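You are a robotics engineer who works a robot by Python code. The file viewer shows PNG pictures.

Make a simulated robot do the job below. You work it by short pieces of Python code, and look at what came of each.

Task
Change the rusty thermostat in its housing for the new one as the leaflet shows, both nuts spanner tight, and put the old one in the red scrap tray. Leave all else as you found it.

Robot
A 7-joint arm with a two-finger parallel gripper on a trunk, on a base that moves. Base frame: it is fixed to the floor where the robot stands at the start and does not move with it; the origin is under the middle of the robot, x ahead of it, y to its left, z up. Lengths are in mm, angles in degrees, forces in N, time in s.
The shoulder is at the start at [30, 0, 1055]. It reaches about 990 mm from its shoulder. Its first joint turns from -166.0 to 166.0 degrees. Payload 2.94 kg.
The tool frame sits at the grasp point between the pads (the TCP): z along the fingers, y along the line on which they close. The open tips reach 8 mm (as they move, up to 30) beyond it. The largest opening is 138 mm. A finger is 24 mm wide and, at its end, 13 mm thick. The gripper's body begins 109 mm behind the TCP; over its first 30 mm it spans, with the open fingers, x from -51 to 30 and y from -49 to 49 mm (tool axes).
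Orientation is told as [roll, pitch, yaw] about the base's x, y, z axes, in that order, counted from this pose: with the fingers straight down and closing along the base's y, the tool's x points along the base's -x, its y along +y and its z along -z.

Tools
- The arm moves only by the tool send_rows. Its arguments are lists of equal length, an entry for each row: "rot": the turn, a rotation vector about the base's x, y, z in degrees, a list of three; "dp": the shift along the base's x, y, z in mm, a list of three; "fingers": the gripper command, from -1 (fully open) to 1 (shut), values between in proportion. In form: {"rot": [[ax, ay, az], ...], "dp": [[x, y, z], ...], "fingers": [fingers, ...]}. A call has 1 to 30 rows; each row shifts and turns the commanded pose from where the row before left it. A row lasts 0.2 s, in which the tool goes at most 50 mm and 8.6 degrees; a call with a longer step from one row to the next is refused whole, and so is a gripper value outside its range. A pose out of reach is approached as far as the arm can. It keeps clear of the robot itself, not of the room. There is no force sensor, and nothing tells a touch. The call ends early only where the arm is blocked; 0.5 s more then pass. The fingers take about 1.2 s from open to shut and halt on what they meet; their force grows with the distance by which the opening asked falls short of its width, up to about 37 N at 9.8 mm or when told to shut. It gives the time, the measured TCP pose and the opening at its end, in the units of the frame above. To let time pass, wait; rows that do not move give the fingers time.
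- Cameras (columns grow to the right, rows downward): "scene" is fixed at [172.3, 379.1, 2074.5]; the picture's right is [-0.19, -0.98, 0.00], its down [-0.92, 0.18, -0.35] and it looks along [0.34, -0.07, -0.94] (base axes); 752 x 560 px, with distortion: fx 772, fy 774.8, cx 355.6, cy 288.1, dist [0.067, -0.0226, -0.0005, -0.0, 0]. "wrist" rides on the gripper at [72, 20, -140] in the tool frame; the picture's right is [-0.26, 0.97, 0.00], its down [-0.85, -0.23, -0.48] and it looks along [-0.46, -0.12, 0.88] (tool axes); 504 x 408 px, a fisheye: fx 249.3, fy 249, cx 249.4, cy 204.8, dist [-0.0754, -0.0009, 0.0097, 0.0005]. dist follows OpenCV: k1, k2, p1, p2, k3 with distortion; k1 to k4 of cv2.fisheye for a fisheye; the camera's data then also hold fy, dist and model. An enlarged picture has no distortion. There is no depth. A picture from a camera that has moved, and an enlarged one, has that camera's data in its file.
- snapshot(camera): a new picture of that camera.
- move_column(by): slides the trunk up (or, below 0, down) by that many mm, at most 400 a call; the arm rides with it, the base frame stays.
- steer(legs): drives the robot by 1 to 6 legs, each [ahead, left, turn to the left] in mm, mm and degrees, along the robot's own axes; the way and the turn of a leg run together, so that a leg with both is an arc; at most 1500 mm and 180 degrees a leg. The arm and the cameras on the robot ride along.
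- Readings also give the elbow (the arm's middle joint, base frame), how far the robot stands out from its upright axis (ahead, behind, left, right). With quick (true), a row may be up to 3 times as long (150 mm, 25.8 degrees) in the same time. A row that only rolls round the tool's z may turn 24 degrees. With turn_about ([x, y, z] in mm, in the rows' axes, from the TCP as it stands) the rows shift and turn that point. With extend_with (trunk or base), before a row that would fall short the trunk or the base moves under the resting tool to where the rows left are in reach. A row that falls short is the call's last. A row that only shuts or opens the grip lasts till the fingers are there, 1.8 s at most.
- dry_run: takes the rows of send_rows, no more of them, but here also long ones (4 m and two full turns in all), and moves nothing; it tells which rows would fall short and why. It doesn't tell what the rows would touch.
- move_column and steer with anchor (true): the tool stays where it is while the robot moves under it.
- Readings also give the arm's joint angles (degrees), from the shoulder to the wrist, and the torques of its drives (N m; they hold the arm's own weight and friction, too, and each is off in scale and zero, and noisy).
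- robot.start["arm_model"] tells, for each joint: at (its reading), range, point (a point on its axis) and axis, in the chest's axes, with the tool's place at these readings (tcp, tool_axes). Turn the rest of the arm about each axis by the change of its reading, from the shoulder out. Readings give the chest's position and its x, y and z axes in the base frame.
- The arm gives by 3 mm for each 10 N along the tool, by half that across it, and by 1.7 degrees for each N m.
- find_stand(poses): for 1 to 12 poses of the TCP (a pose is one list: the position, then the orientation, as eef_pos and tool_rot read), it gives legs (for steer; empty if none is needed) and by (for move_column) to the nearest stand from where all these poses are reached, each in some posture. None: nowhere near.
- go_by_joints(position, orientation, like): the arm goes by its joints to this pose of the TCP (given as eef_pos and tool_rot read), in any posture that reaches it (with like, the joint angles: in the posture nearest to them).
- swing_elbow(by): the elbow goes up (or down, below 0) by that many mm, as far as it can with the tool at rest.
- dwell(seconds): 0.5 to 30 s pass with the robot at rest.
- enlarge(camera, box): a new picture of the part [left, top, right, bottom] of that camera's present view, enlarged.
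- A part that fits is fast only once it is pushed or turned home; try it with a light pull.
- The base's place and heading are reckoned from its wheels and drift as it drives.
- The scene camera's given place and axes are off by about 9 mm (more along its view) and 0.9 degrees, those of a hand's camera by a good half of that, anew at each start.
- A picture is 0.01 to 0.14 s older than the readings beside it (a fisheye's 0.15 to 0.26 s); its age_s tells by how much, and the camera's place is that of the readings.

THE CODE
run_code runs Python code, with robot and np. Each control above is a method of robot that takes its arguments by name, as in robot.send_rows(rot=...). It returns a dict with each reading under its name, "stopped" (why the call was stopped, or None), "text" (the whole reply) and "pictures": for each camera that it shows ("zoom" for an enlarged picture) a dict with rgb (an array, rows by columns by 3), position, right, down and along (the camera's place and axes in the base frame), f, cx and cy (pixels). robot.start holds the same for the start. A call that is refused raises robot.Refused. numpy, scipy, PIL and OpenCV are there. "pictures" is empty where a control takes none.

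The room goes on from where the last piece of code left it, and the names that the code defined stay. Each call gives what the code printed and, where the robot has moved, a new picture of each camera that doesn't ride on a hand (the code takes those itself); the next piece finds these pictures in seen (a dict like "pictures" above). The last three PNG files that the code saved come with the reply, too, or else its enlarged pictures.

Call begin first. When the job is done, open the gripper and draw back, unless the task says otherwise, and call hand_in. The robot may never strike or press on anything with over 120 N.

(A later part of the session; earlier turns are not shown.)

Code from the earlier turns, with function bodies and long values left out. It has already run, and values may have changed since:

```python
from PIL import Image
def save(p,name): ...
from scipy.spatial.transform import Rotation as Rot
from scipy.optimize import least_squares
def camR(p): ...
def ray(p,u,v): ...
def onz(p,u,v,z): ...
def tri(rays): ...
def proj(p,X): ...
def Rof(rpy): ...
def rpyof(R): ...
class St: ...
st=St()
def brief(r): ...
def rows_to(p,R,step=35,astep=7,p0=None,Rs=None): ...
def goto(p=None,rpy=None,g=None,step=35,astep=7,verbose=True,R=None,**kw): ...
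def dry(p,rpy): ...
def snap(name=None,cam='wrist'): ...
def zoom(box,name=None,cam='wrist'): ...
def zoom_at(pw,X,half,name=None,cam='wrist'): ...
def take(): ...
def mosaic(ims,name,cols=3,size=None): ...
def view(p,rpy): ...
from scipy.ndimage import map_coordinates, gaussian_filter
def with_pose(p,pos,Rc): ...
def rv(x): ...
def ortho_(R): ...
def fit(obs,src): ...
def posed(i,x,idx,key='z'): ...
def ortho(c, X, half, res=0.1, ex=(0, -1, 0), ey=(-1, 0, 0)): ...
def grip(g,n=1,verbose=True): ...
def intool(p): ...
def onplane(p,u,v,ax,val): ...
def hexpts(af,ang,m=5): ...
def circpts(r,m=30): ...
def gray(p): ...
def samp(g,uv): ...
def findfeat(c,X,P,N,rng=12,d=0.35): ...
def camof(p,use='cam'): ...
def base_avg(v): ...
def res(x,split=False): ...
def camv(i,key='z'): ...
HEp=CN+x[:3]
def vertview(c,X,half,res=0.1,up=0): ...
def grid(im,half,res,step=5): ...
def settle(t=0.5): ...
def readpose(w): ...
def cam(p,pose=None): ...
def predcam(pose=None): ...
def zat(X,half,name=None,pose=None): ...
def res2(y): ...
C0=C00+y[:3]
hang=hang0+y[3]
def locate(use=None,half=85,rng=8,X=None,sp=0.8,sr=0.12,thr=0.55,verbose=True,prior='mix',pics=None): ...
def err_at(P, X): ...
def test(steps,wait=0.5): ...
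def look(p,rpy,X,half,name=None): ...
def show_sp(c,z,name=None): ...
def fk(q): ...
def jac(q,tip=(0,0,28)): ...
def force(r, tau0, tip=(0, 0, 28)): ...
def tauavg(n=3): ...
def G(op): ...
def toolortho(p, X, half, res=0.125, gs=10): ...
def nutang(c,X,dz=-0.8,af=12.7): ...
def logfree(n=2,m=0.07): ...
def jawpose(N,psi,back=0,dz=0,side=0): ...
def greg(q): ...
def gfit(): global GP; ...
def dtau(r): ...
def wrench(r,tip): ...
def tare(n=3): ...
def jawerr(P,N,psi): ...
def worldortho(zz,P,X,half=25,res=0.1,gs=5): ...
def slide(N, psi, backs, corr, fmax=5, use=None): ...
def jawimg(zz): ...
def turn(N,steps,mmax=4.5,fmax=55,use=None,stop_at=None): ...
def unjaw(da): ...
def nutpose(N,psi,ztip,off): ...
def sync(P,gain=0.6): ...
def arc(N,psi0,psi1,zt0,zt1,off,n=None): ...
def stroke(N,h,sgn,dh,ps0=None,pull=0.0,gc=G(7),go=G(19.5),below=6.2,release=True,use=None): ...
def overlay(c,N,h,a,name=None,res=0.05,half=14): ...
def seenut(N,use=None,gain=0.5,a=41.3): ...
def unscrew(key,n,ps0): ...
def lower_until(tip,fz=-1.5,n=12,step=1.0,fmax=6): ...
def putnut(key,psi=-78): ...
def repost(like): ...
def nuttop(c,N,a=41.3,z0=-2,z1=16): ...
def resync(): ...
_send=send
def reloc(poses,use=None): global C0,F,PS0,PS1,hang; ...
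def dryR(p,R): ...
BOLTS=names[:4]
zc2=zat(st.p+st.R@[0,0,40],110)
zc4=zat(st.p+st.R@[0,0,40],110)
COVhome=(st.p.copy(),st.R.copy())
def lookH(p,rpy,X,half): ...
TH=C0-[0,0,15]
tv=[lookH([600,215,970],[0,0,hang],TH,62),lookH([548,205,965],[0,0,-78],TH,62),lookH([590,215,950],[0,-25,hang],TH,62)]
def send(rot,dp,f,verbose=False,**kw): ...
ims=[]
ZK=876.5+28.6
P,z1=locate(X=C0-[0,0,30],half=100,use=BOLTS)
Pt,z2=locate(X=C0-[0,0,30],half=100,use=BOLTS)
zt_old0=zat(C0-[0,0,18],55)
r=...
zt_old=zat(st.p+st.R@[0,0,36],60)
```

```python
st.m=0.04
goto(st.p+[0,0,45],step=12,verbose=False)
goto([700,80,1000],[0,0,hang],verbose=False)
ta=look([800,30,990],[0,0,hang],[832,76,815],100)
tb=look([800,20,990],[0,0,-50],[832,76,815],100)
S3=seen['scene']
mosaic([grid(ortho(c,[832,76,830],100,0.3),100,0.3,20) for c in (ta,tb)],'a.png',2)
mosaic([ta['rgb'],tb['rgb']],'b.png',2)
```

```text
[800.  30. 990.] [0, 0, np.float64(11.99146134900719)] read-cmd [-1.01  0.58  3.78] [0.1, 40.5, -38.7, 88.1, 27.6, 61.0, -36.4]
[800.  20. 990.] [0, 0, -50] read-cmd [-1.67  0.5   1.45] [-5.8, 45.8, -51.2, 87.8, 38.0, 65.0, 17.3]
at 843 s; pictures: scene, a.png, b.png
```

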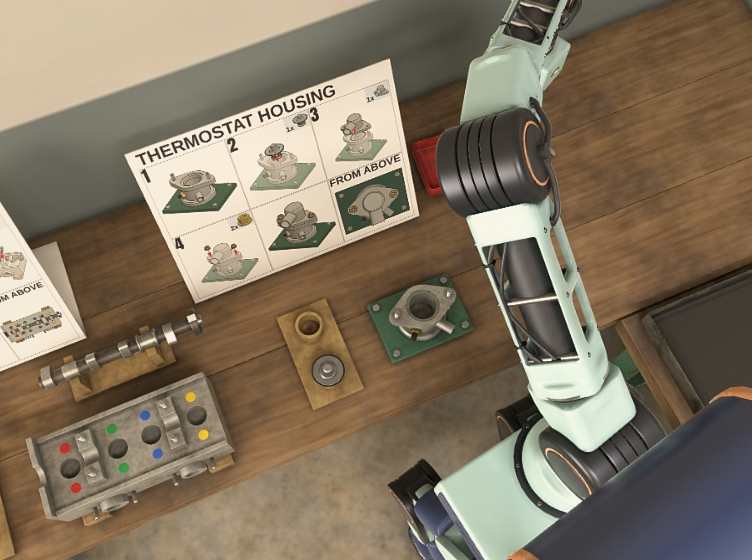

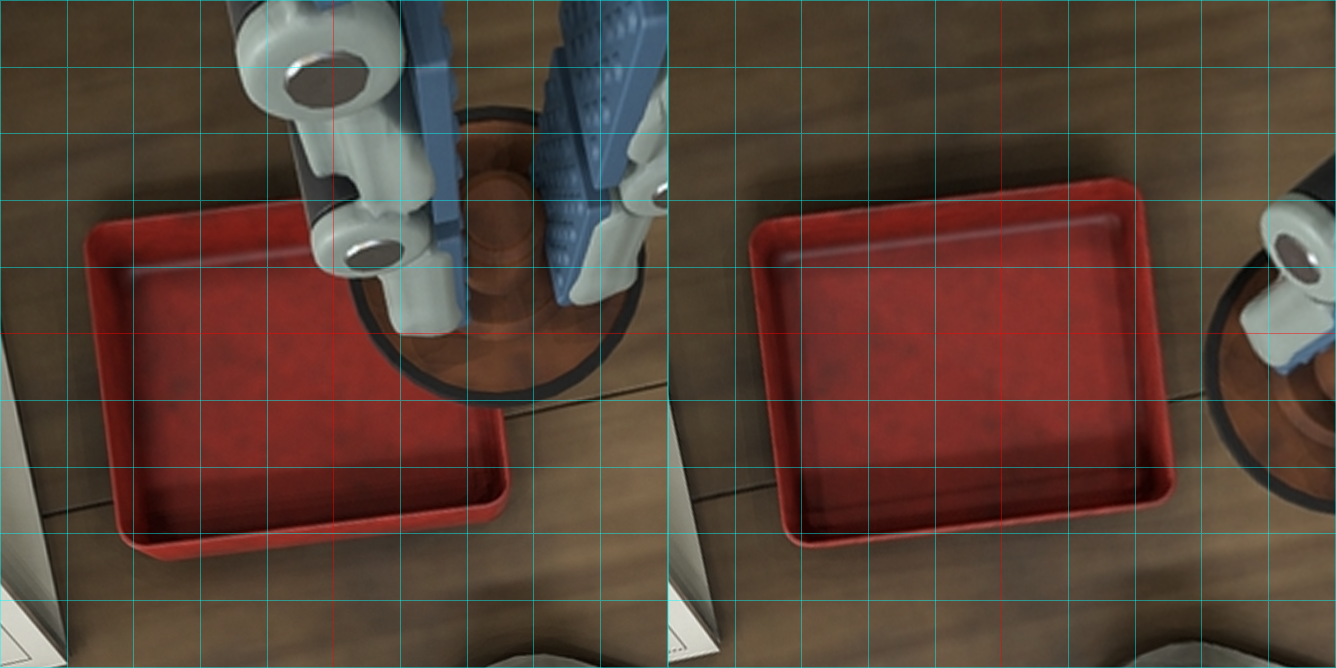

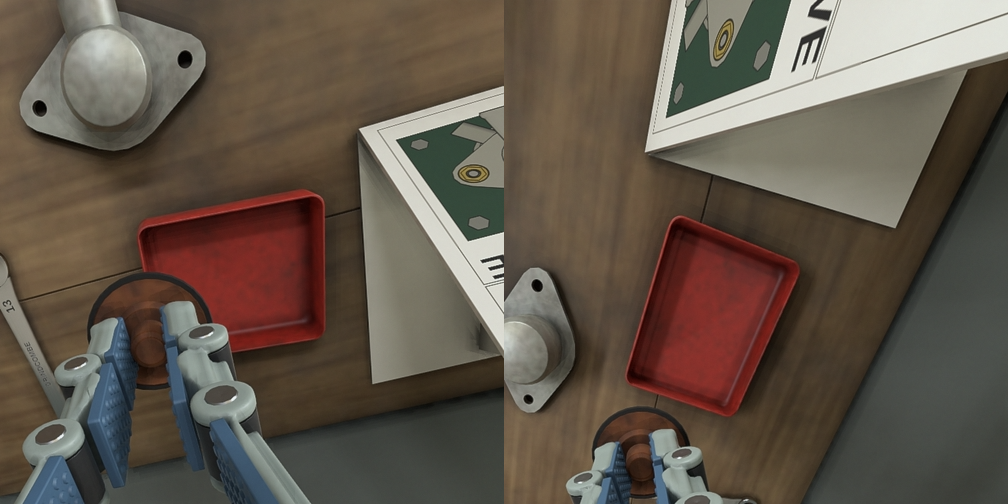

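```python
goto([800,40,990],[0,0,hang],verbose=False)
goto([824,72,960],[0,0,hang],verbose=False); goto([824,72,890],step=15,verbose=False); tare()
ok=lower_until([0,0,60],fz=-1.0,n=26,step=1.5)
z1=zat(st.p+st.R@[0,0,40],100,'a.png'); print(ok)
```

```text
z cmd 888.5 read 889.4 [-0.39  0.14 -0.2 ]
  z cmd 887.0 read 888.1 [-0.27 -0.12  0.13]
  z cmd 885.5 read 886.0 [-0.29 -0.03 -0.02]
  z cmd 884.0 read 884.8 [-0.19 -0.11 -0.24]
  z cmd 882.5 read 884.9 [-0.1  -0.1  -0.46]
  z cmd 881.0 read 881.9 [-0.39  0.25 -0.13]
  z cmd 879.5 read 881.4 [-0.11  0.07 -0.24]
  z cmd 878.0 read 878.5 [-0.24 -0.02 -0.16]
  z cmd 876.5 read 876.9 [-0.2   0.12 -0.23]
  z cmd 875.0 read 875.8 [-0.11 -0.03 -0.02]
  z cmd 873.5 read 873.7 [-0.19 -0.07 -0.16]
  z cmd 872.0 read 872.2 [-0.42  0.11 -0.27]
  z cmd 870.5 read 871.2 [-0.2  -0.1  -0.37]
  z cmd 869.0 read 870.5 [-0.26  0.09 -0.24]
  z cmd 867.5 read 870.1 [-0.3   0.16 -2.39]
True
at 865 s; pictures: scene, a.png
```

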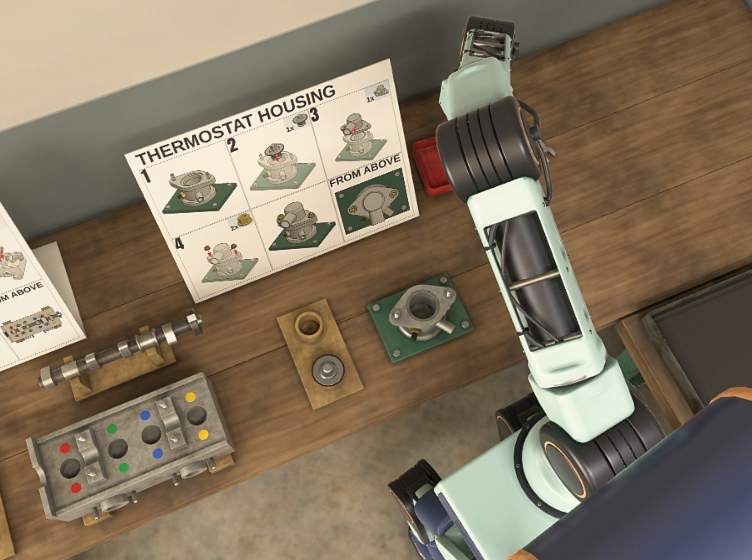

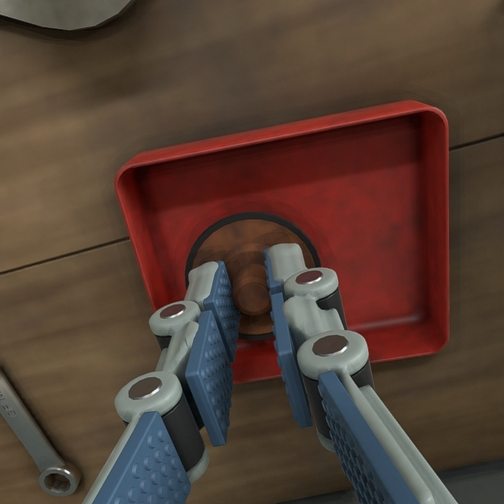

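```python
goto(st.p+[0,0,1],verbose=False); grip(G(30),2); st.m=0; settle()
goto(st.p+[0,0,30],step=8,verbose=False); settle(); z1=zat([824,75,830],90)
goto([790,50,990],verbose=False); goto([680,120,1000],verbose=False)
grip(G(70),2)
hs=lookH([600,215,975],[0,0,hang],TH,62)
NT=np.array([490,380,850.])
nv=[look([545,385,975],[0,0,hang],NT,50)]
nv.append(look([500,350,965],[0,0,-60],NT,50))
mosaic([z1['rgb'],hs['rgb']]+[c['rgb'] for c in nv],'a.png',2)
```

```text
g 0.5652173913043479 open 29.3 t 866.3
g -0.01449275362318847 open 69.5 t 871.6
loc ['NL', 'NR'] px 0.26 true-cmd [ 1.15 -0.97  1.33] [ 0.03 -0.05 -0.18]
[545. 385. 975.] [0, 0, np.float64(11.99146134900719)] read-cmd [0.6  2.57 1.28] [-56.6, 24.1, -36.7, 116.3, 20.1, 45.6, 17.2]
[500. 350. 965.] [0, 0, -60] read-cmd [-1.03  0.53  1.38] [-75.8, 22.8, -55.7, 127.7, 28.1, 42.5, 81.7]
at 879 s; pictures: scene, a.png
```

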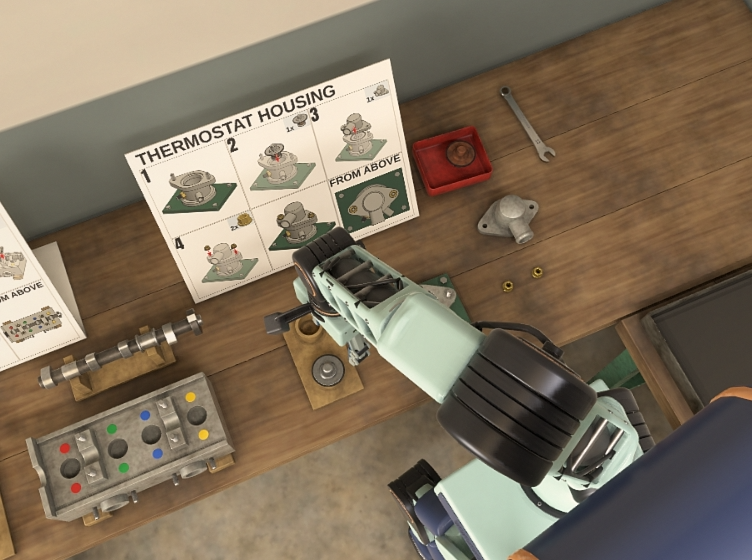

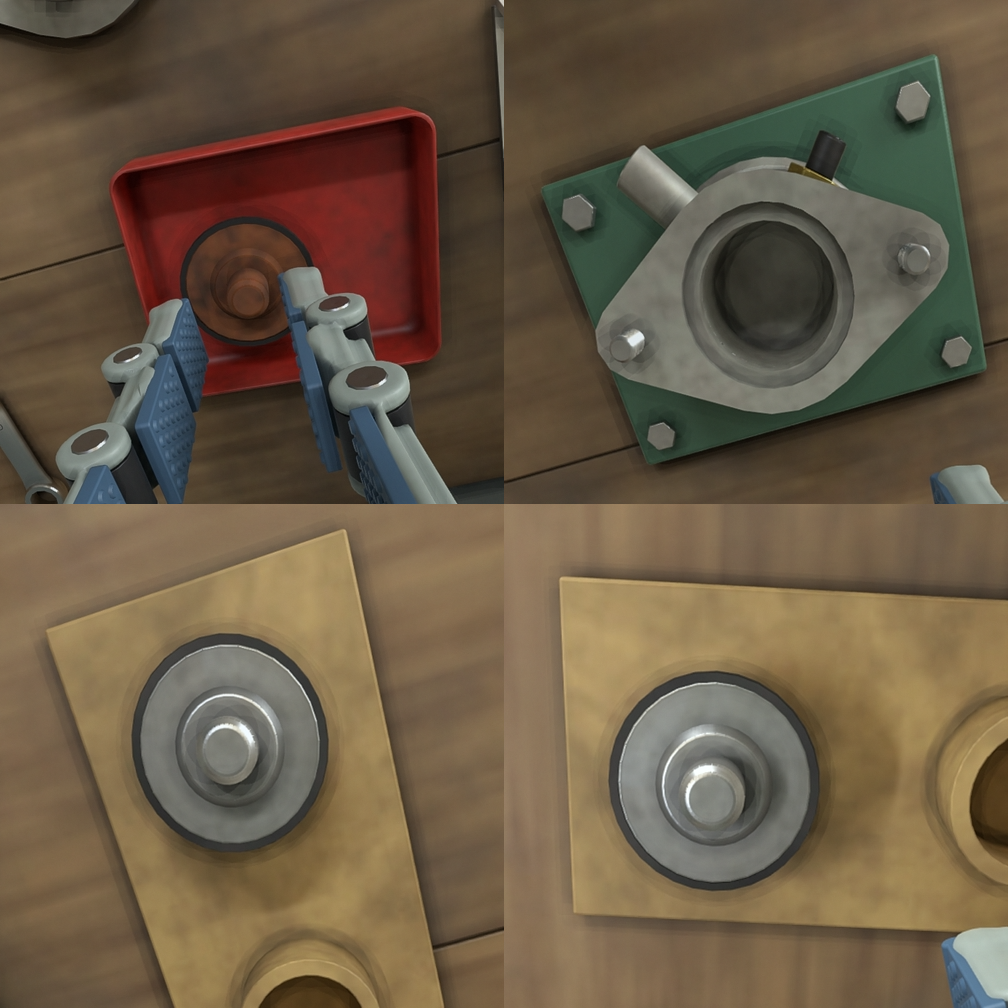

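```python
def edgepts(c,X,r,sign,rng=2.5,m=90,ex=None):
    # strongest radial edge near a horizontal circle; sign +1: brighter inside
    g=gaussian_filter(np.log(np.asarray(c['rgb'],float).mean(2)+10),0.6); Pp,Nn=circpts(r,m); o=np.arange(-rng,rng+.01,0.05); out=[];wt=[]
    for p_,n_ in zip(Pp,Nn):
        uv=proj(c,X+p_+o[:,None]*n_); s=samp(g,uv); d=sign*(s[:-8]-s[8:]); k=d.argmax()
        w_=np.clip(d-0.7*d[k],0,None); w_[np.abs(np.arange(len(d))-k)>8]=0
        if w_.sum()<=0 or uv.min()<1 or uv.max()>502: continue
        oo=(o[4:-4]*w_).sum()/w_.sum(); out.append(proj(c,X+p_+oo*n_)[0]); wt.append(d[k])
    return np.array(out),np.array(wt)
def circfit(c,X,r,sign,rng=2.5,thr=0.25):
    X=np.array(X,float)
    for it in range(2):
        uv,wt=edgepts(c,X,r,sign,rng if it==0 else 1.0); uv=uv[wt>thr]
        Q=np.array([onz(c,u,v,X[2]) for u,v in uv])
        s=least_squares(lambda y:np.hypot(Q[:,0]-y[0],Q[:,1]-y[1])-y[2],[X[0],X[1],r],loss='cauchy',f_scale=0.12)
        X[:2]=s.x[:2]; r=s.x[2]
    return X,r,len(uv),np.median(np.abs(s.fun))
kn,e=tri([ray(nv[0],229,752-504),ray(nv[1],713-504,799-504)]); print('knob',kn,e)
dc,e=tri([ray(nv[0],230,742-504),ray(nv[1],714-504,780-504)]); print('disc',dc,e)
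for c in nv: print(circfit(c,dc,24.2,+1),circfit(c,dc,26.9,-1))
for c in tv[:2]: print('old',circfit(c,C0-[0,0,18],24.2,+1,thr=0.1),circfit(c,C0-[0,0,18],27.2,-1))
print('seat',circfit(hs,C0-[0,0,18],27.3,-1,thr=0.1),C0)
mosaic([grid(ortho(c,dc,35,0.1),35,0.1,5) for c in nv],'a.png',2)
```

```text
knob [479.99 375.07 854.2 ] [np.float64(0.10347776755737398), np.float64(0.10347776755749158)]
disc [478.96 373.4  819.91] [np.float64(0.004386766998537443), np.float64(0.004386766998713133)]
(array([480.45, 373.23, 819.91]), np.float64(26.00321458486269), 90, np.float64(0.04251825322625713)) (array([480.45, 373.17, 819.91]), np.float64(28.584028007727138), 61, np.float64(0.03835335682729735))
(array([479.24, 371.87, 819.91]), np.float64(26.016396426603553), 90, np.float64(0.03793065896228498)) (array([479.28, 371.94, 819.91]), np.float64(28.61365180145104), 70, np.float64(0.037305148822406764))
old (array([546.44, 206.29, 871.21]), np.float64(25.039358706078637), 90, np.float64(0.2562465650108461)) (array([547.72, 205.67, 871.21]), np.float64(27.157498312282588), 90, np.float64(0.04748930454767475))
old (array([547.79, 207.43, 871.21]), np.float64(25.064661106931414), 88, np.float64(0.20567818701008633)) (array([547.86, 205.88, 871.21]), np.float64(27.19074248881923), 90, np.float64(0.035888787018345525))
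seat (array([547.67, 205.96, 871.21]), np.float64(27.161315353538033), 86, np.float64(0.05633064530332277)) [547.7  205.62 889.21]
at 879 s; pictures: a.png
```

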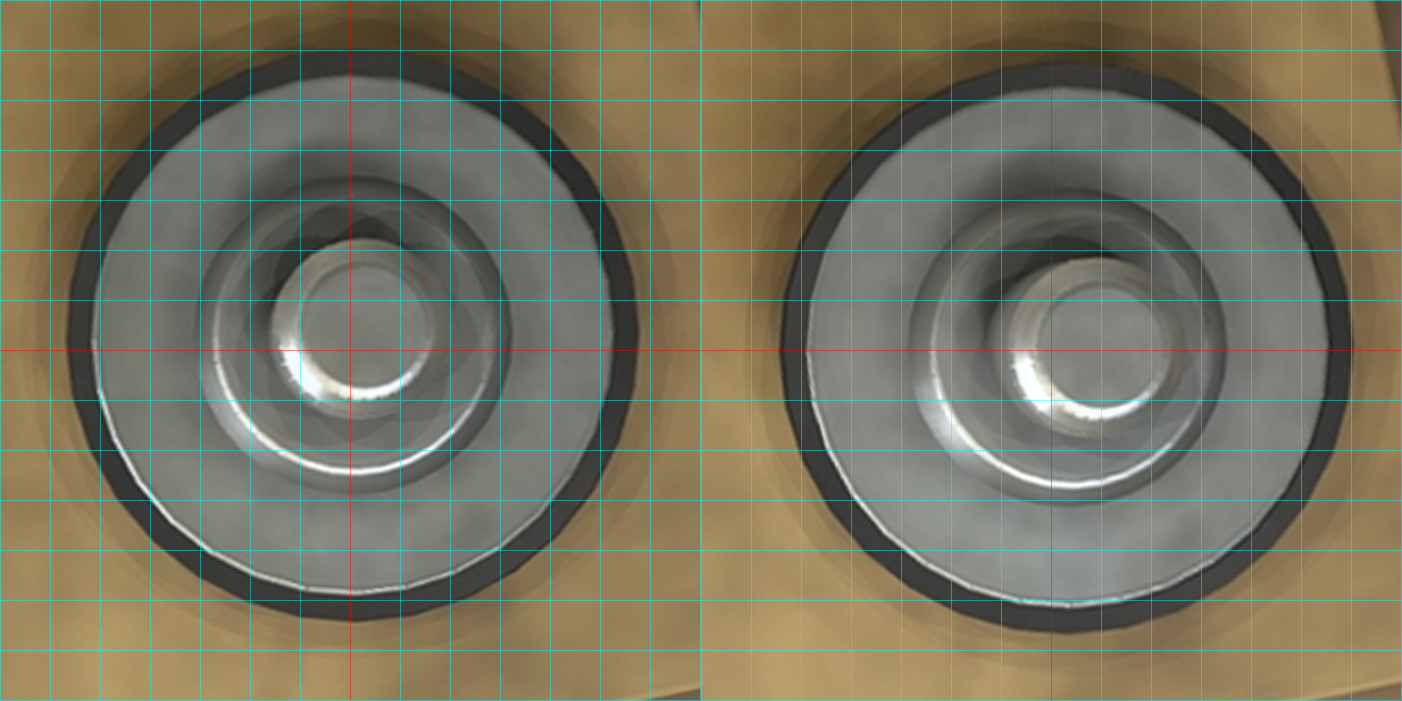

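```python
X=np.array([480,374.5,842.])
for c in nv: print(circfit(c,X,24.1,+1))
X=np.mean([circfit(c,X,24.1,+1)[0] for c in nv],0)
grip(G(44),2)
c=look([X[0],X[1],905],[0,0,hang],X,55); X1,r1,n_,_=circfit(c,X,24.1,+1); print(X1,r1,n_)
zcam=c['position'][2]; zt=zcam-(zcam-X[2])*24.1/r1; print('z disc',zt)
X=circfit(c,[X1[0],X1[1],zt],24.1,+1)[0]; print(X)
sync(c['pose'],1.0)
grip(G(28),2); tare()
for dz in (18,10,5.5):
    goto([X[0],X[1],X[2]+dz+28.6],step=4,verbose=False); r=settle(); print(dz,r['eef_pos'],wrench(r,[0,0,28]))
z1=zat(X,55); ct=intool(z1)
print('disc in tool',circfit(ct,[0,0,34],24.1,+1))
mosaic([c['rgb'],z1['rgb']],'a.png',2)
```

```text
(array([479.59, 374.59, 842.  ]), np.float64(24.113491195468004), 90, np.float64(0.03719609340296515))
(array([479.33, 375.88, 842.  ]), np.float64(24.05894063827474), 90, np.float64(0.038577383533827))
g 0.3623188405797102 open 43.7 t 879.4
[479.5 375.2 905. ] [0, 0, np.float64(11.99146134900719)] read-cmd [-1.19  1.89  1.65] [-57.9, 26.2, -29.3, 127.9, 24.4, 31.2, 19.1]
[478.05 374.23 842.  ] 24.05451946135265 90
z disc 841.5988913754597
[478.2  374.22 841.6 ]
g 0.5942028985507246 open 27.5 t 883.3
18 [476.8, 374.2, 887.1] [-0.09 -0.27 -0.84  0.33 -0.06  0.04]
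10 [477.7, 375.9, 879.6] [-0.23 -0.15  1.13 -0.04 -0.03 -0.  ]
5.5 [477.8, 374.1, 875.8] [-0.2   0.13  0.94 -0.02 -0.06  0.02]
disc in tool (array([ 0.08,  1.16, 34.  ]), np.float64(24.18420690841529), 54, np.float64(0.029726398346594962))
at 889 s; pictures: scene, a.png
```

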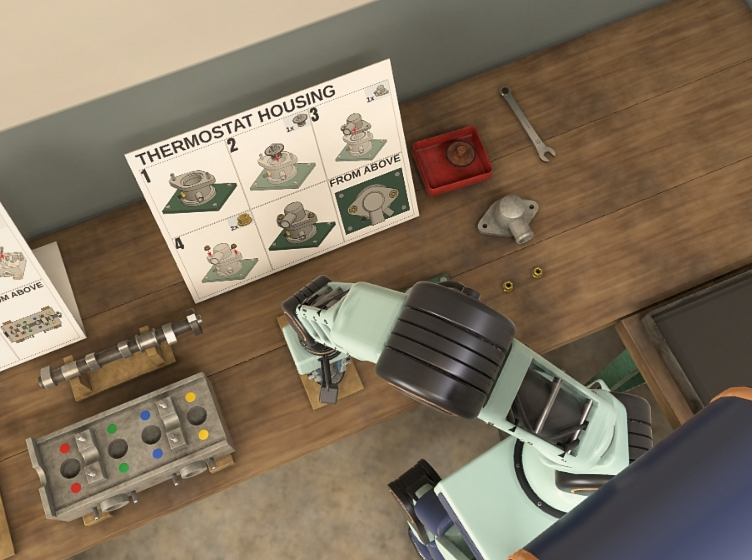

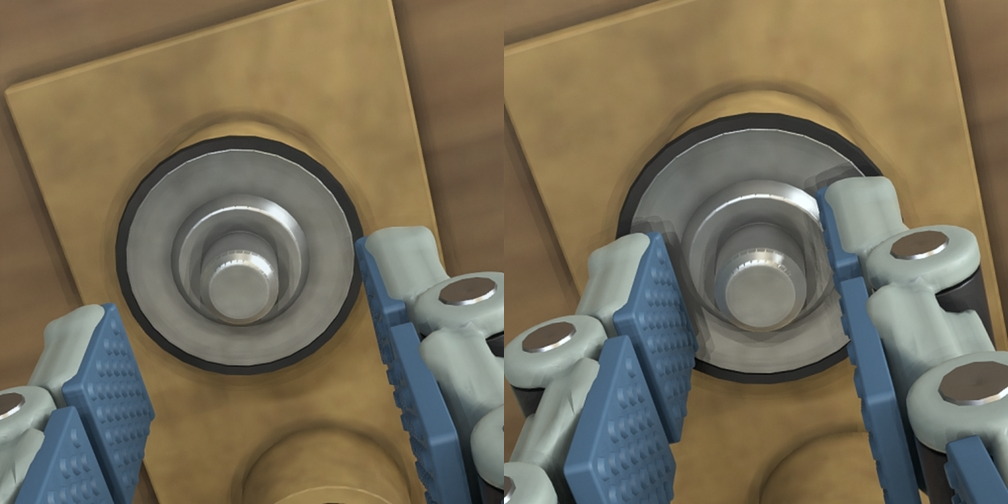

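```python
goto(st.p+st.R@[0,1.1,0],verbose=False)
grip(G(18),2); grip(1,2); r=settle(); print(wrench(r,[0,0,28]))
for d in (2,4,8,10,12,10):
    goto(st.p+[0,0,d],step=3,verbose=False); r=settle(); wv=wrench(r,[0,0,28]); print(d,r['eef_pos'],wv,r['opening'])
    if np.linalg.norm(wv[:3])>8: raise Exception('load')
st.m=0.04
goto([st.p[0],st.p[1],975],step=15,verbose=False); settle()
z1=zat(st.p+st.R@[0,0,34],55); ct=intool(z1)
Xt,rt,n_,e_=circfit(ct,[0,0,33.5],24.1,+1); print(Xt,rt,n_,e_)
ztool=HEp[2]+(33.5-HEp[2])*24.1/rt; Xt=circfit(ct,[0,0,ztool],24.1,+1)[0]; print(Xt)
mosaic([z1['rgb'],toolortho(z1,Xt,30,0.12,5)],'a.png',2)
```

```text
g 0.7391304347826086 open 17.7 t 890.3
g 1 open 16.0 t 891.3
[ 0.01  0.26  0.2  -0.04 -0.03  0.01]
2 [475.9, 374.6, 878.1] [ 0.31  0.09  0.23 -0.03  0.09  0.01] 16.0
4 [478.4, 375.2, 880.7] [ 0.11  0.15  0.21 -0.08  0.02  0.01] 16.0
8 [478.7, 374.9, 888.8] [-0.07  0.02  1.02 -0.01 -0.01 -0.01] 16.0
10 [478.0, 375.5, 897.6] [ 0.05 -0.11  0.79  0.01  0.02  0.  ] 16.0
12 [478.3, 374.6, 911.3] [ 0.27  0.34  0.82 -0.18  0.06 -0.03] 16.0
10 [476.9, 376.5, 919.8] [0.3  0.08 0.05 0.01 0.1  0.03] 16.0
[-0.39  0.31 33.5 ] 24.140793744111487 55 0.03771703929909975
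[-0.26  0.35 33.19]
at 902 s; pictures: scene, a.png
```

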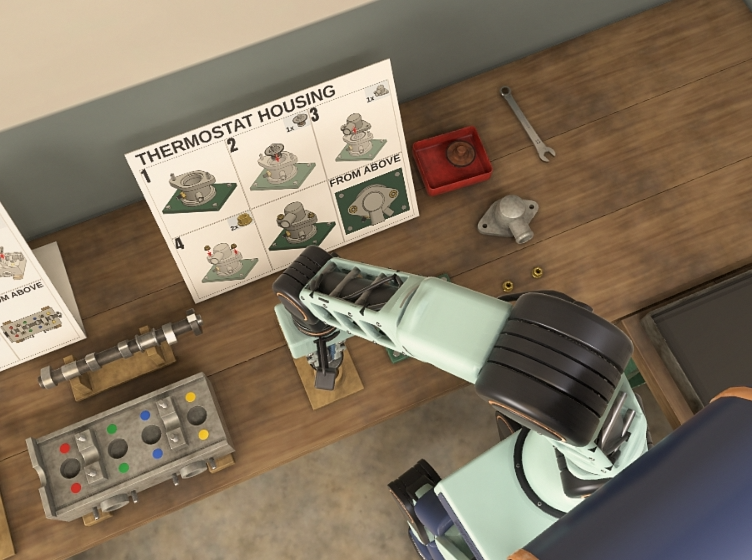

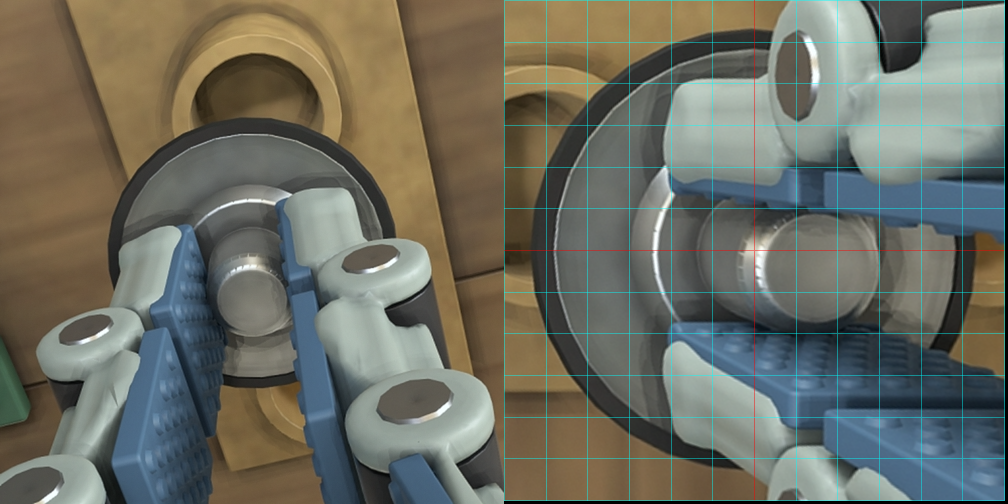

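```python
def place_err(P,Xtool,target): return P[0]+P[1]@Xtool-target
def servo(Xtool,target,R,tol=0.4,n=5,use=BOLTS,half=100,X=None,ztol=1.0):
    for k in range(n):
        settle(); P,zz=locate(X=C0-[0,0,40] if X is None else X,half=half,use=use,verbose=False); e=place_err(P,Xtool,target)
        print('   err',e,'rot',Rot.from_matrix(P[1]@R.T).as_rotvec(degrees=True))
        if np.hypot(e[0],e[1])<tol and abs(e[2])<ztol: break
        if k<n-1: goto(st.p-e*np.array([0.75,0.75,0.6]),R=R,verbose=False)
    return P,e
Rh=Rof([0,0,hang]); SEAT=np.array([C0[0],C0[1]+0.15,870.7])
goto(SEAT+[0,0,70]-Rh@Xt,R=Rh,step=25,verbose=False); settle(); P,zz=locate(X=C0-[0,0,40],half=100,use=BOLTS); sync(P,0.6)
goto(SEAT+[0,0,40]-Rh@Xt,R=Rh,step=10,verbose=False); P,e=servo(Xt,SEAT+[0,0,40],Rh,tol=1.2,ztol=2); tare()
goto(st.p-[0,0,16],step=4,verbose=False); print(wrench(settle(),Xt))
goto(st.p-[0,0,17],step=4,verbose=False); print(wrench(settle(),Xt))
P,e=servo(Xt,SEAT+[0,0,6],Rh,tol=0.4,n=7,ztol=1.2)
z1=zat(SEAT,60,'a.png')
```

```text
loc ['NL', 'NR', 'FL'] px 0.07 true-cmd [-0.67  0.59 -1.22] [-0.03 -0.04 -0.11]
   err [ 0.23 -0.06 -0.57] rot [-0.06 -0.08 -0.14]
[ 0.03  0.23  0.92 -0.12  0.05 -0.  ]
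[-0.02  0.15  1.   -0.09  0.04 -0.01]
   err [-0.66 -1.57  1.24] rot [-0.1  -0.07  0.23]
   err [ 0.3  -0.25  0.76] rot [-0.04 -0.03  0.27]
at 913 s; pictures: scene, a.png
```

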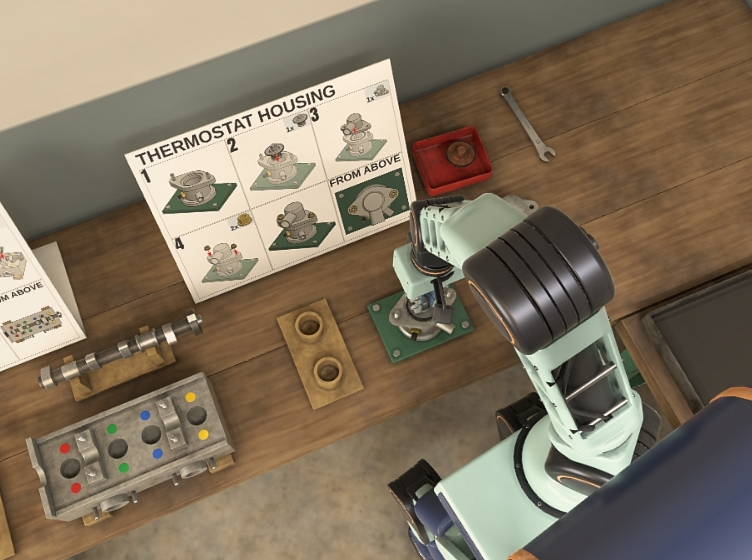

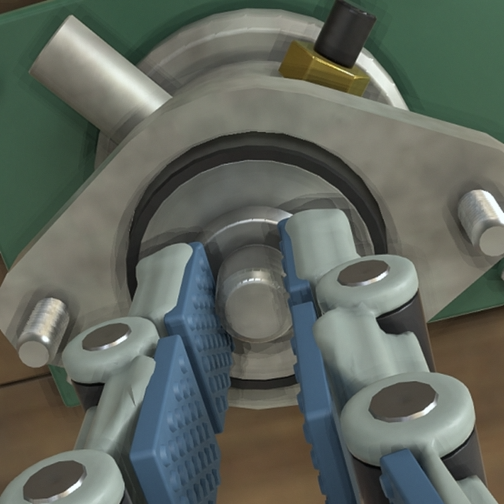

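```python
tare()
def descend(Xtool,target,n,fz=-4,use=BOLTS,tol=0.45,X=None):
    for k in range(n):
        goto(st.p-[0,0,1],verbose=False); r=settle(); wv=wrench(r,Xtool)
        P,zz=locate(X=C0-[0,0,40] if X is None else X,half=100,use=use,verbose=False); e=place_err(P,Xtool,target); print('err',e,'F',wv)
        if wv[2]<fz or np.linalg.norm(wv[:3])>10: break
        if np.hypot(e[0],e[1])>tol and wv[2]>-1.5: goto(st.p-e*np.array([0.6,0.6,0]),verbose=False)
    return P,e,wv
P,e,wv=descend(Xt,SEAT,11)
z1=zat(SEAT,55); mosaic([zt_old0['rgb'],z1['rgb']],'a.png',2)
```

```text
err [0.26 0.32 5.92] F [ 0.31 -0.03 -0.94  0.05  0.07  0.02]
err [0.26 0.3  5.87] F [-0.04  0.29 -0.51 -0.08 -0.04 -0.  ]
err [0.16 0.36 3.91] F [ 0.03  0.02  0.75 -0.    0.06 -0.  ]
err [0.18 0.28 2.83] F [-0.33  0.03  0.94 -0.07 -0.06 -0.01]
err [0.19 0.34 2.77] F [ 0.09  0.09 -0.5   0.01  0.02  0.01]
err [0.05 0.19 0.56] F [ 0.72  0.38 -0.9  -0.02  0.04 -0.  ]
err [-0.25  0.41  0.34] F [ 1.91  1.93 -0.39 -0.12  0.05 -0.  ]
err [-0.17  0.45  0.32] F [ 3.7   1.78 -4.64 -0.03  0.07 -0.01]
at 923 s; pictures: scene, a.png
```

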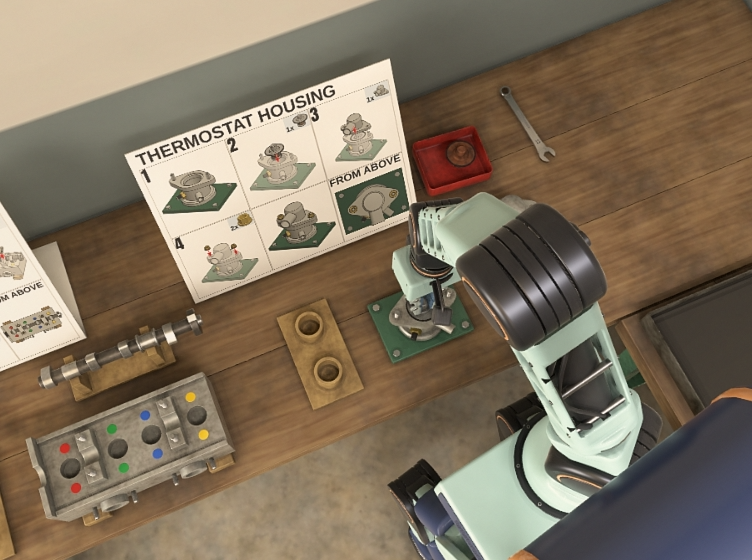

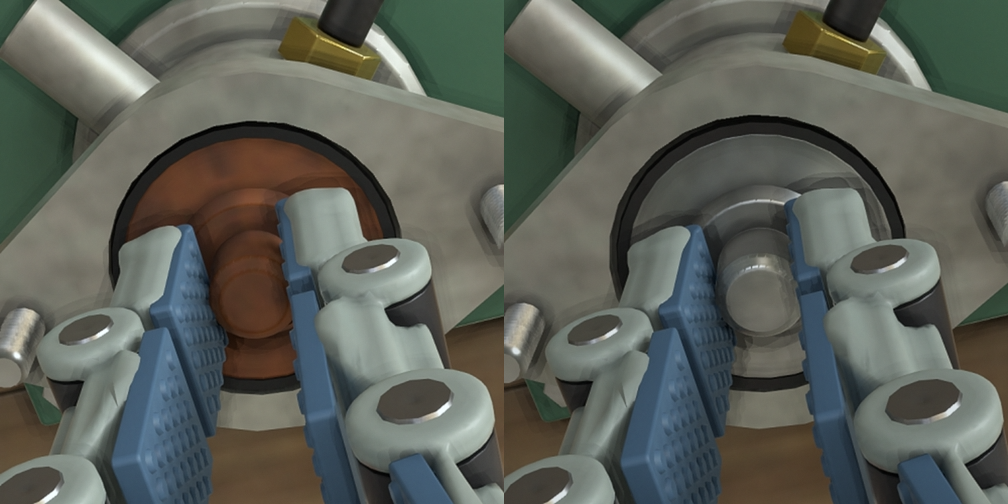

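```python
goto(st.p+[-1.0,-0.5,0],verbose=False); print(wrench(settle(),Xt))
P,e,wv=descend(Xt,SEAT,3,fz=-8)
goto(st.p+[0,0,2],verbose=False); print(wrench(settle(),Xt))
grip(G(30),2); st.m=0; goto(st.p+[0,0,25],step=8,verbose=False); grip(G(90),2)
tn=[lookH([600,215,970],[0,0,hang],TH,62),lookH([548,205,965],[0,0,-78],TH,62),lookH([590,190,965],[0,0,100],TH,62)]
for c in tn: print(circfit(c,C0-[0,0,18],24.1,+1),circfit(c,C0-[0,0,18],27.2,-1))
mosaic([c['rgb'] for c in tn],'a.png',3)
mosaic([grid(ortho(c,C0-[0,0,18],35,0.1),35,0.1,5) for c in tn[:2]],'b.png',2)
```

```text
[ 1.16  0.31 -4.65  0.01 -0.06 -0.  ]
err [-0.13  0.46  0.24] F [ 1.46  0.72 -6.82 -0.05 -0.09  0.01]
err [-0.13  0.47  0.27] F [  1.73   0.54 -12.56  -0.1   -0.11  -0.  ]
[  0.89  -1.57 -10.65   0.07  -0.06   0.02]
g 0.5652173913043479 open 29.7 t 926.7
g -0.30434782608695654 open 89.6 t 928.9
loc ['NL', 'NR', 'FL'] px 0.07 true-cmd [-1.94 -1.29  0.34] [-0.09 -0.    0.24]
loc ['NL', 'FL', 'FR'] px 0.12 true-cmd [ 2.29  1.11 -0.14] [0.09 0.01 0.09]
loc ['NR', 'FR'] px 0.05 true-cmd [-0.09 -0.55 -0.57] [-0.09  0.06 -0.04]
(array([548.1 , 206.23, 871.21]), np.float64(24.143325433215935), 90, np.float64(0.03991260483211967)) (array([547.81, 205.74, 871.21]), np.float64(27.183366939999715), 90, np.float64(0.03630170200474048))
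(array([548.32, 206.51, 871.21]), np.float64(24.137128466100034), 90, np.float64(0.03336702118250834)) (array([547.88, 205.82, 871.21]), np.float64(27.22830673025864), 90, np.float64(0.03789571856817453))
(array([548.14, 205.47, 871.21]), np.float64(24.10783067757446), 73, np.float64(0.02495427675397366)) (array([547.65, 205.42, 871.21]), np.float64(27.212135028453577), 72, np.float64(0.04434296612486044))
at 940 s; pictures: scene, a.png, b.png
```

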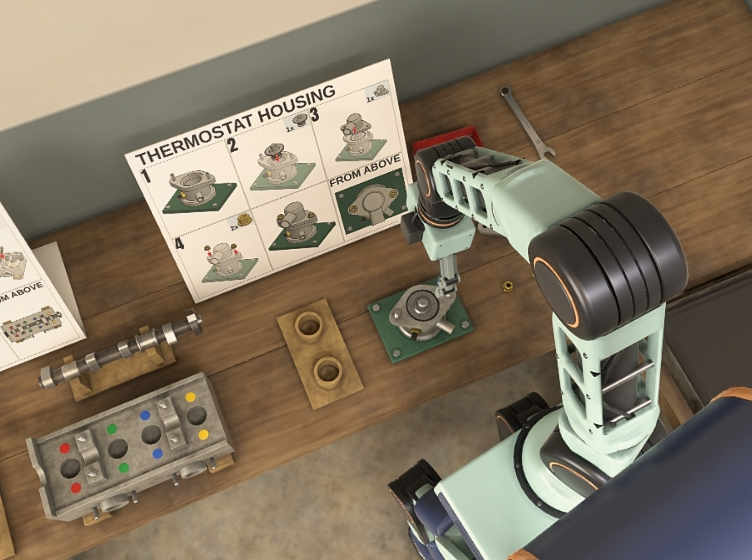

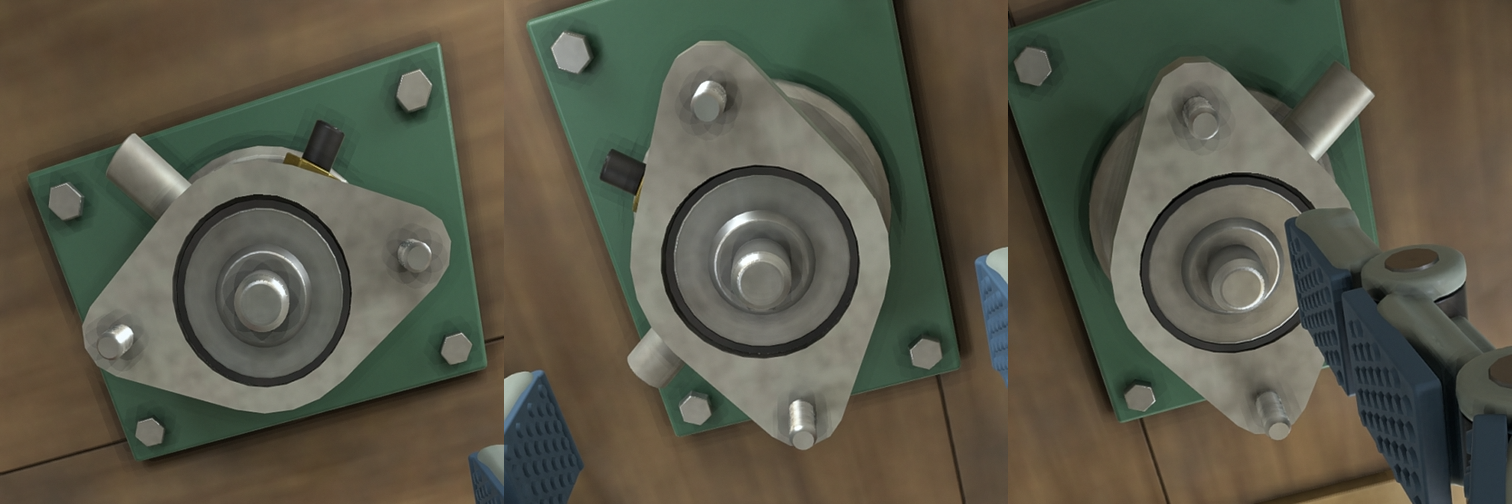

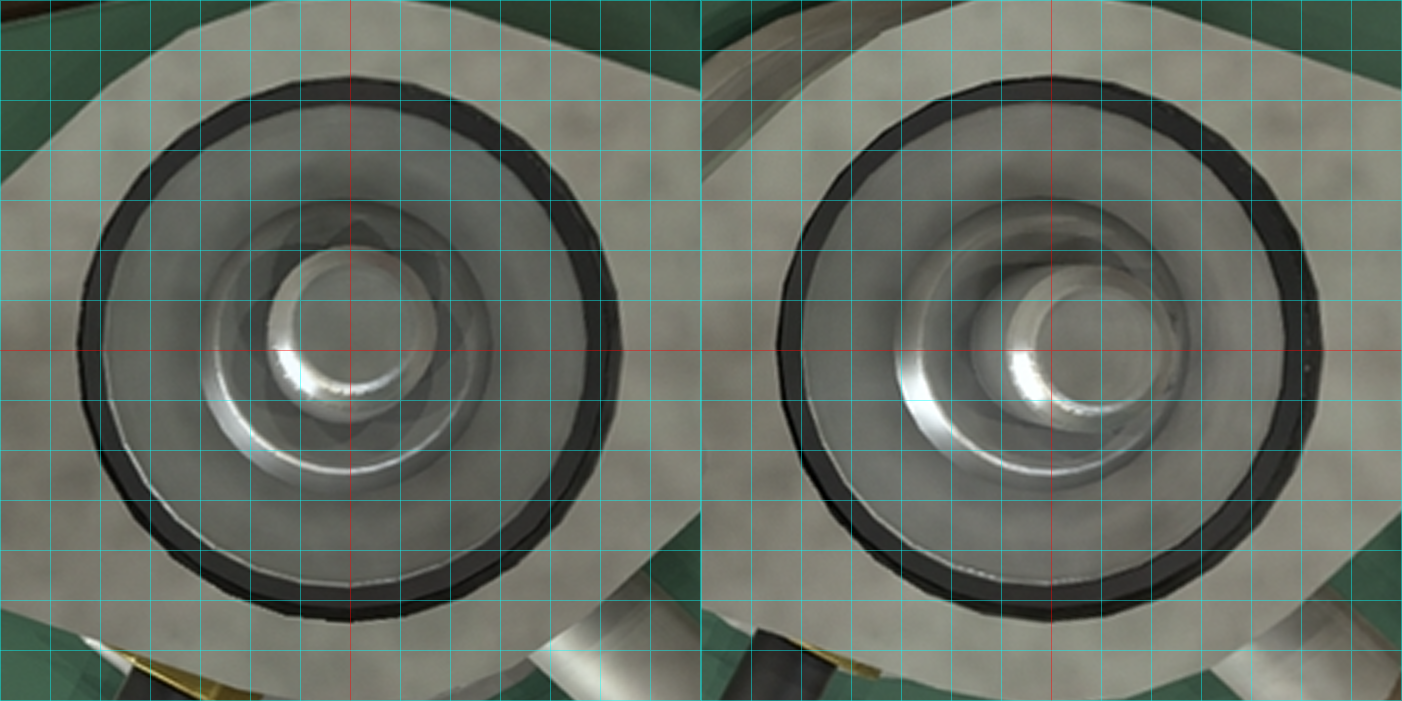

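```python
grip(G(66),2)
goto([660,80,990],[0,0,hang],verbose=False)
goto(COVhome[0]+[0,0,60],R=COVhome[1],verbose=False); settle()
z1=zat(st.p+st.R@[0,0,100],90); c=cam(z1,readpose(z1))
CT=801+7.0   # top of the cover's flange
eb_=np.array([-np.sin(np.radians(hang)),np.cos(np.radians(hang)),0]); Cc=np.array([700.7,13.7,CT])
hl=circfit(c,Cc+46*eb_,4.5,-1,thr=0.15); hr=circfit(c,Cc-46*eb_,4.5,-1,thr=0.15); print(hl,hr,readpose(z1)[0]-st.p)
Image.fromarray(grid(ortho(c,Cc,70,0.2),70,0.2,10)).save('a.png')
```

```text
g 0.04347826086956519 open 65.5 t 940.7
(array([691.37,  57.35, 808.  ]), np.float64(4.277771431199536), 90, np.float64(0.03648066683606066)) (array([711.11, -32.29, 808.  ]), np.float64(4.307514417276013), 90, np.float64(0.04094638432785347)) [ 1.42  1.74 -1.2 ]
at 946 s; pictures: scene, a.png
```

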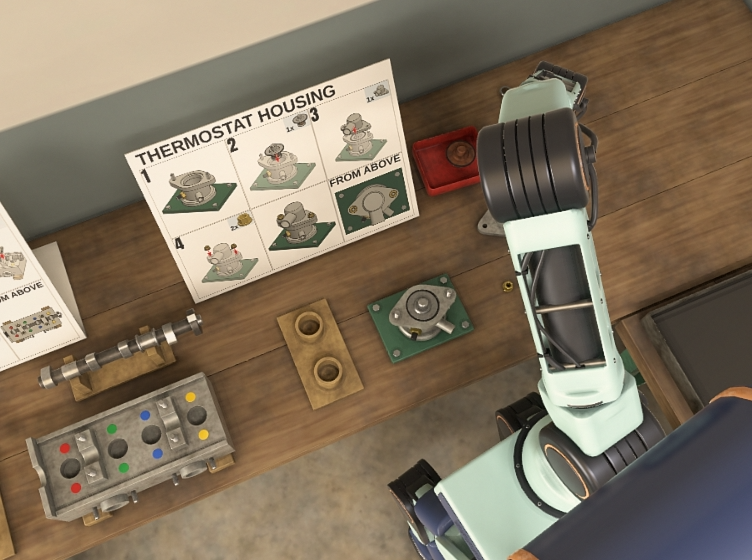

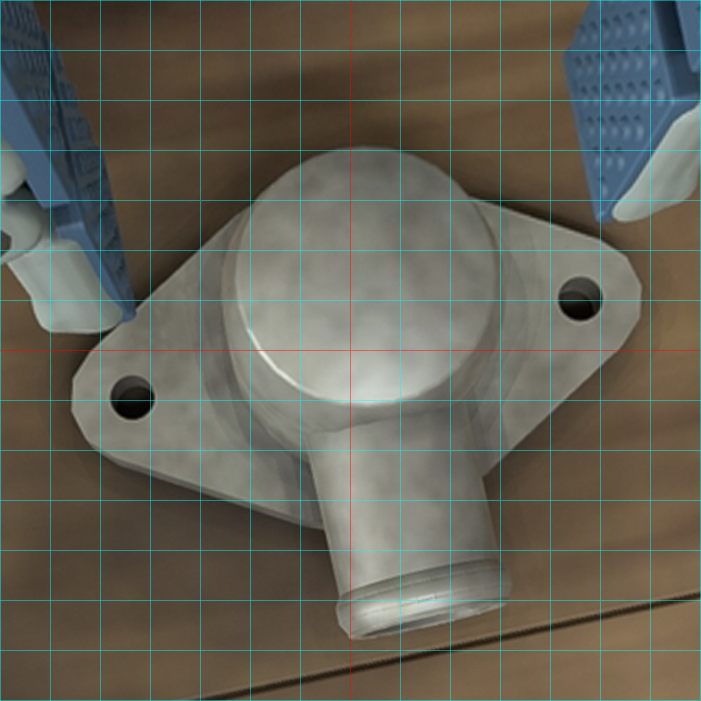

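```python
rp=readpose(z1); sync(rp,0.8)
Cc=(hl[0]+hr[0])/2; Rc=Rof([0,0,12.4])
goto([Cc[0],Cc[1],870],R=Rc,step=12,verbose=False); tare()
goto([Cc[0],Cc[1],851],R=Rc,step=5,verbose=False); r=settle(); print(wrench(r,[0,0,28]),r['eef_pos'])
grip(G(52),2); grip(1,2); r=settle(); print(wrench(r,[0,0,20]))
goto(st.p+[0,0,10],step=3,verbose=False); st.m=0.11; goto(st.p+[0,0,50],step=15,verbose=False); r=settle(); print(wrench(r,[0,0,20]),r['opening'])
zL=zat(st.p+st.R@[0,46,43],30); zR=zat(st.p+st.R@[0,-46,43],30); zA=zat(st.p+st.R@[0,0,40],110)
mosaic([toolortho(zL,[0,46,43],18,0.05,2),toolortho(zR,[0,-46,43],18,0.05,2)],'b.png',2)
mosaic([zc2['rgb'],zA['rgb']],'a.png',2)
```

```text
[-0.11  0.06 -0.29 -0.02 -0.02  0.  ] [700.6, 11.1, 851.1]
g 0.24637681159420288 open 51.6 t 950.6
g 1 open 51.0 t 951.6
[-0.1  -0.54 -0.71  0.33 -0.09  0.09]
[ 0.54 -0.47 -0.64  0.16  0.08  0.03] 51.0
at 955 s; pictures: scene, b.png, a.png
```

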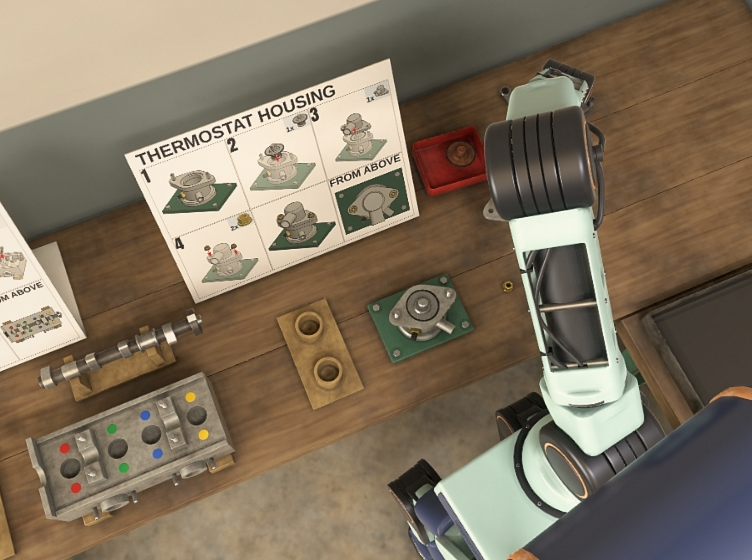

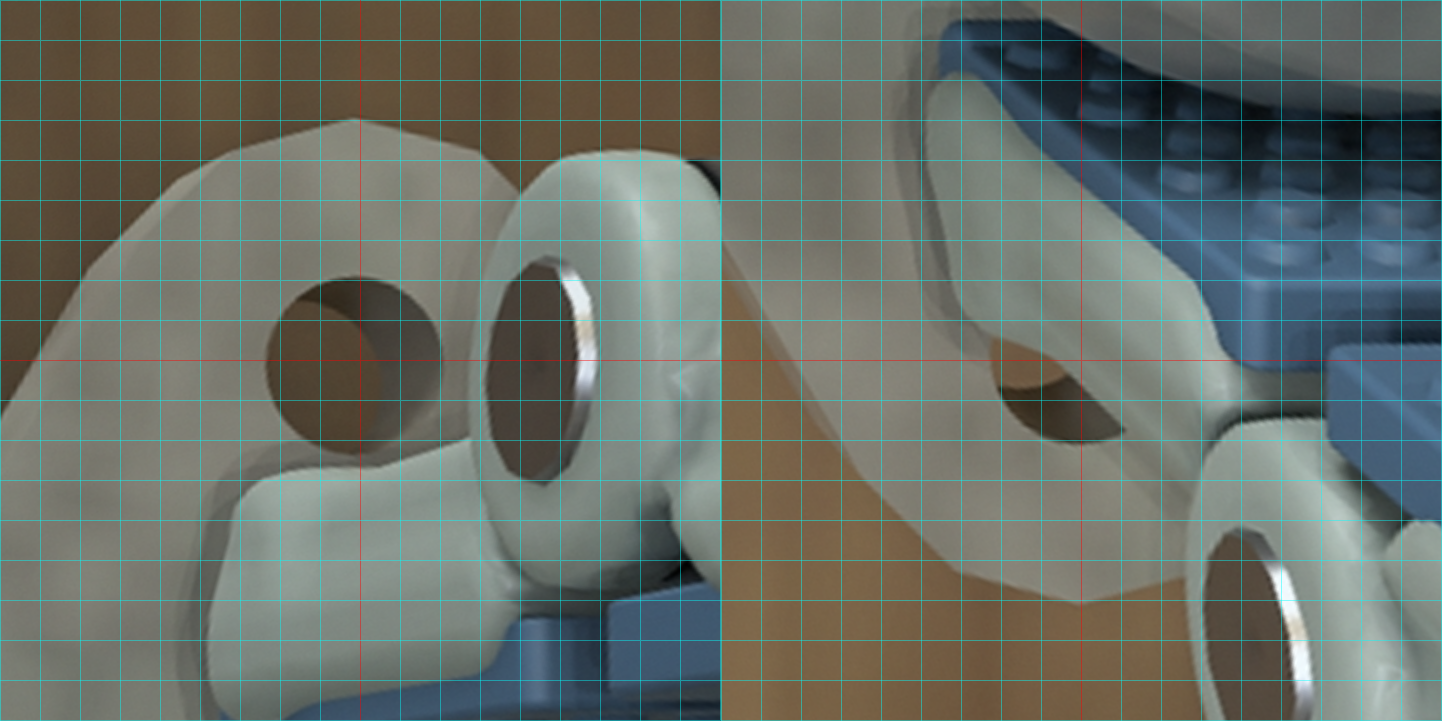

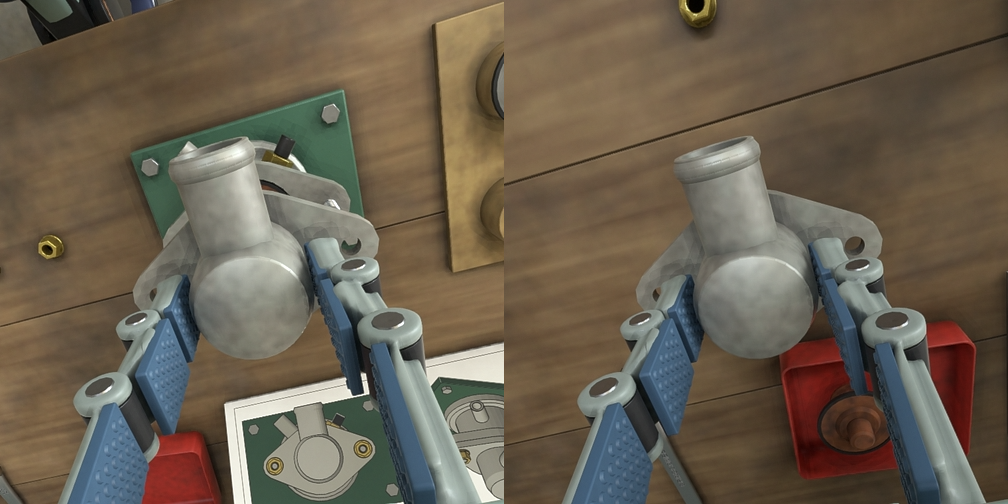

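```python
Xc=np.array([-0.08,-0.06,43.6]); Rc=Rof([0,0,hang-0.19]); CSEAT=C0-[0,0,11]
goto([st.p[0],st.p[1],985],verbose=False)
goto(CSEAT+[0,0,62]-Rc@Xc,R=Rc,step=25,verbose=False); settle(); P,zz=locate(X=C0-[0,0,40],half=100,use=BOLTS); sync(P,0.6)
goto(CSEAT+[0,0,35]-Rc@Xc,R=Rc,step=8,verbose=False); P,e=servo(Xc,CSEAT+[0,0,35],Rc,tol=1.2,ztol=2); tare()
goto(st.p-[0,0,14],step=4,verbose=False); print(wrench(settle(),Xc))
P,e=servo(Xc,CSEAT+[0,0,20.5],Rc,tol=0.45,n=8,ztol=1.2)
zL=zat(st.p+st.R@[0,46,50],30); zA=zat(st.p+st.R@[0,0,40],110); mosaic([zA['rgb'],zL['rgb']],'a.png',2)
```

```text
loc ['NL', 'NR'] px 0.12 true-cmd [-1.27 -1.5   0.05] [ 0.01 -0.04 -0.06]
   err [-1.11 -0.17 -0.22] rot [ 0.06 -0.09 -0.04]
[-0.44  0.28  1.81 -0.1  -0.1   0.01]
   err [-0.41  0.33  1.29] rot [ 0.06 -0.1  -0.07]
   err [0.63 0.14 0.78] rot [ 0.05 -0.1  -0.07]
   err [0.62 0.19 0.37] rot [ 0.06 -0.1  -0.07]
   err [-0.38  0.37  0.04] rot [ 0.09 -0.13 -0.07]
   err [ 0.56 -0.85 -0.37] rot [ 0.09 -0.09 -0.07]
   err [-0.45 -0.53  0.14] rot [ 0.06 -0.08 -0.08]
   err [-0.16  0.39 -0.39] rot [ 0.09 -0.07 -0.08]
at 970 s; pictures: scene, a.png
```

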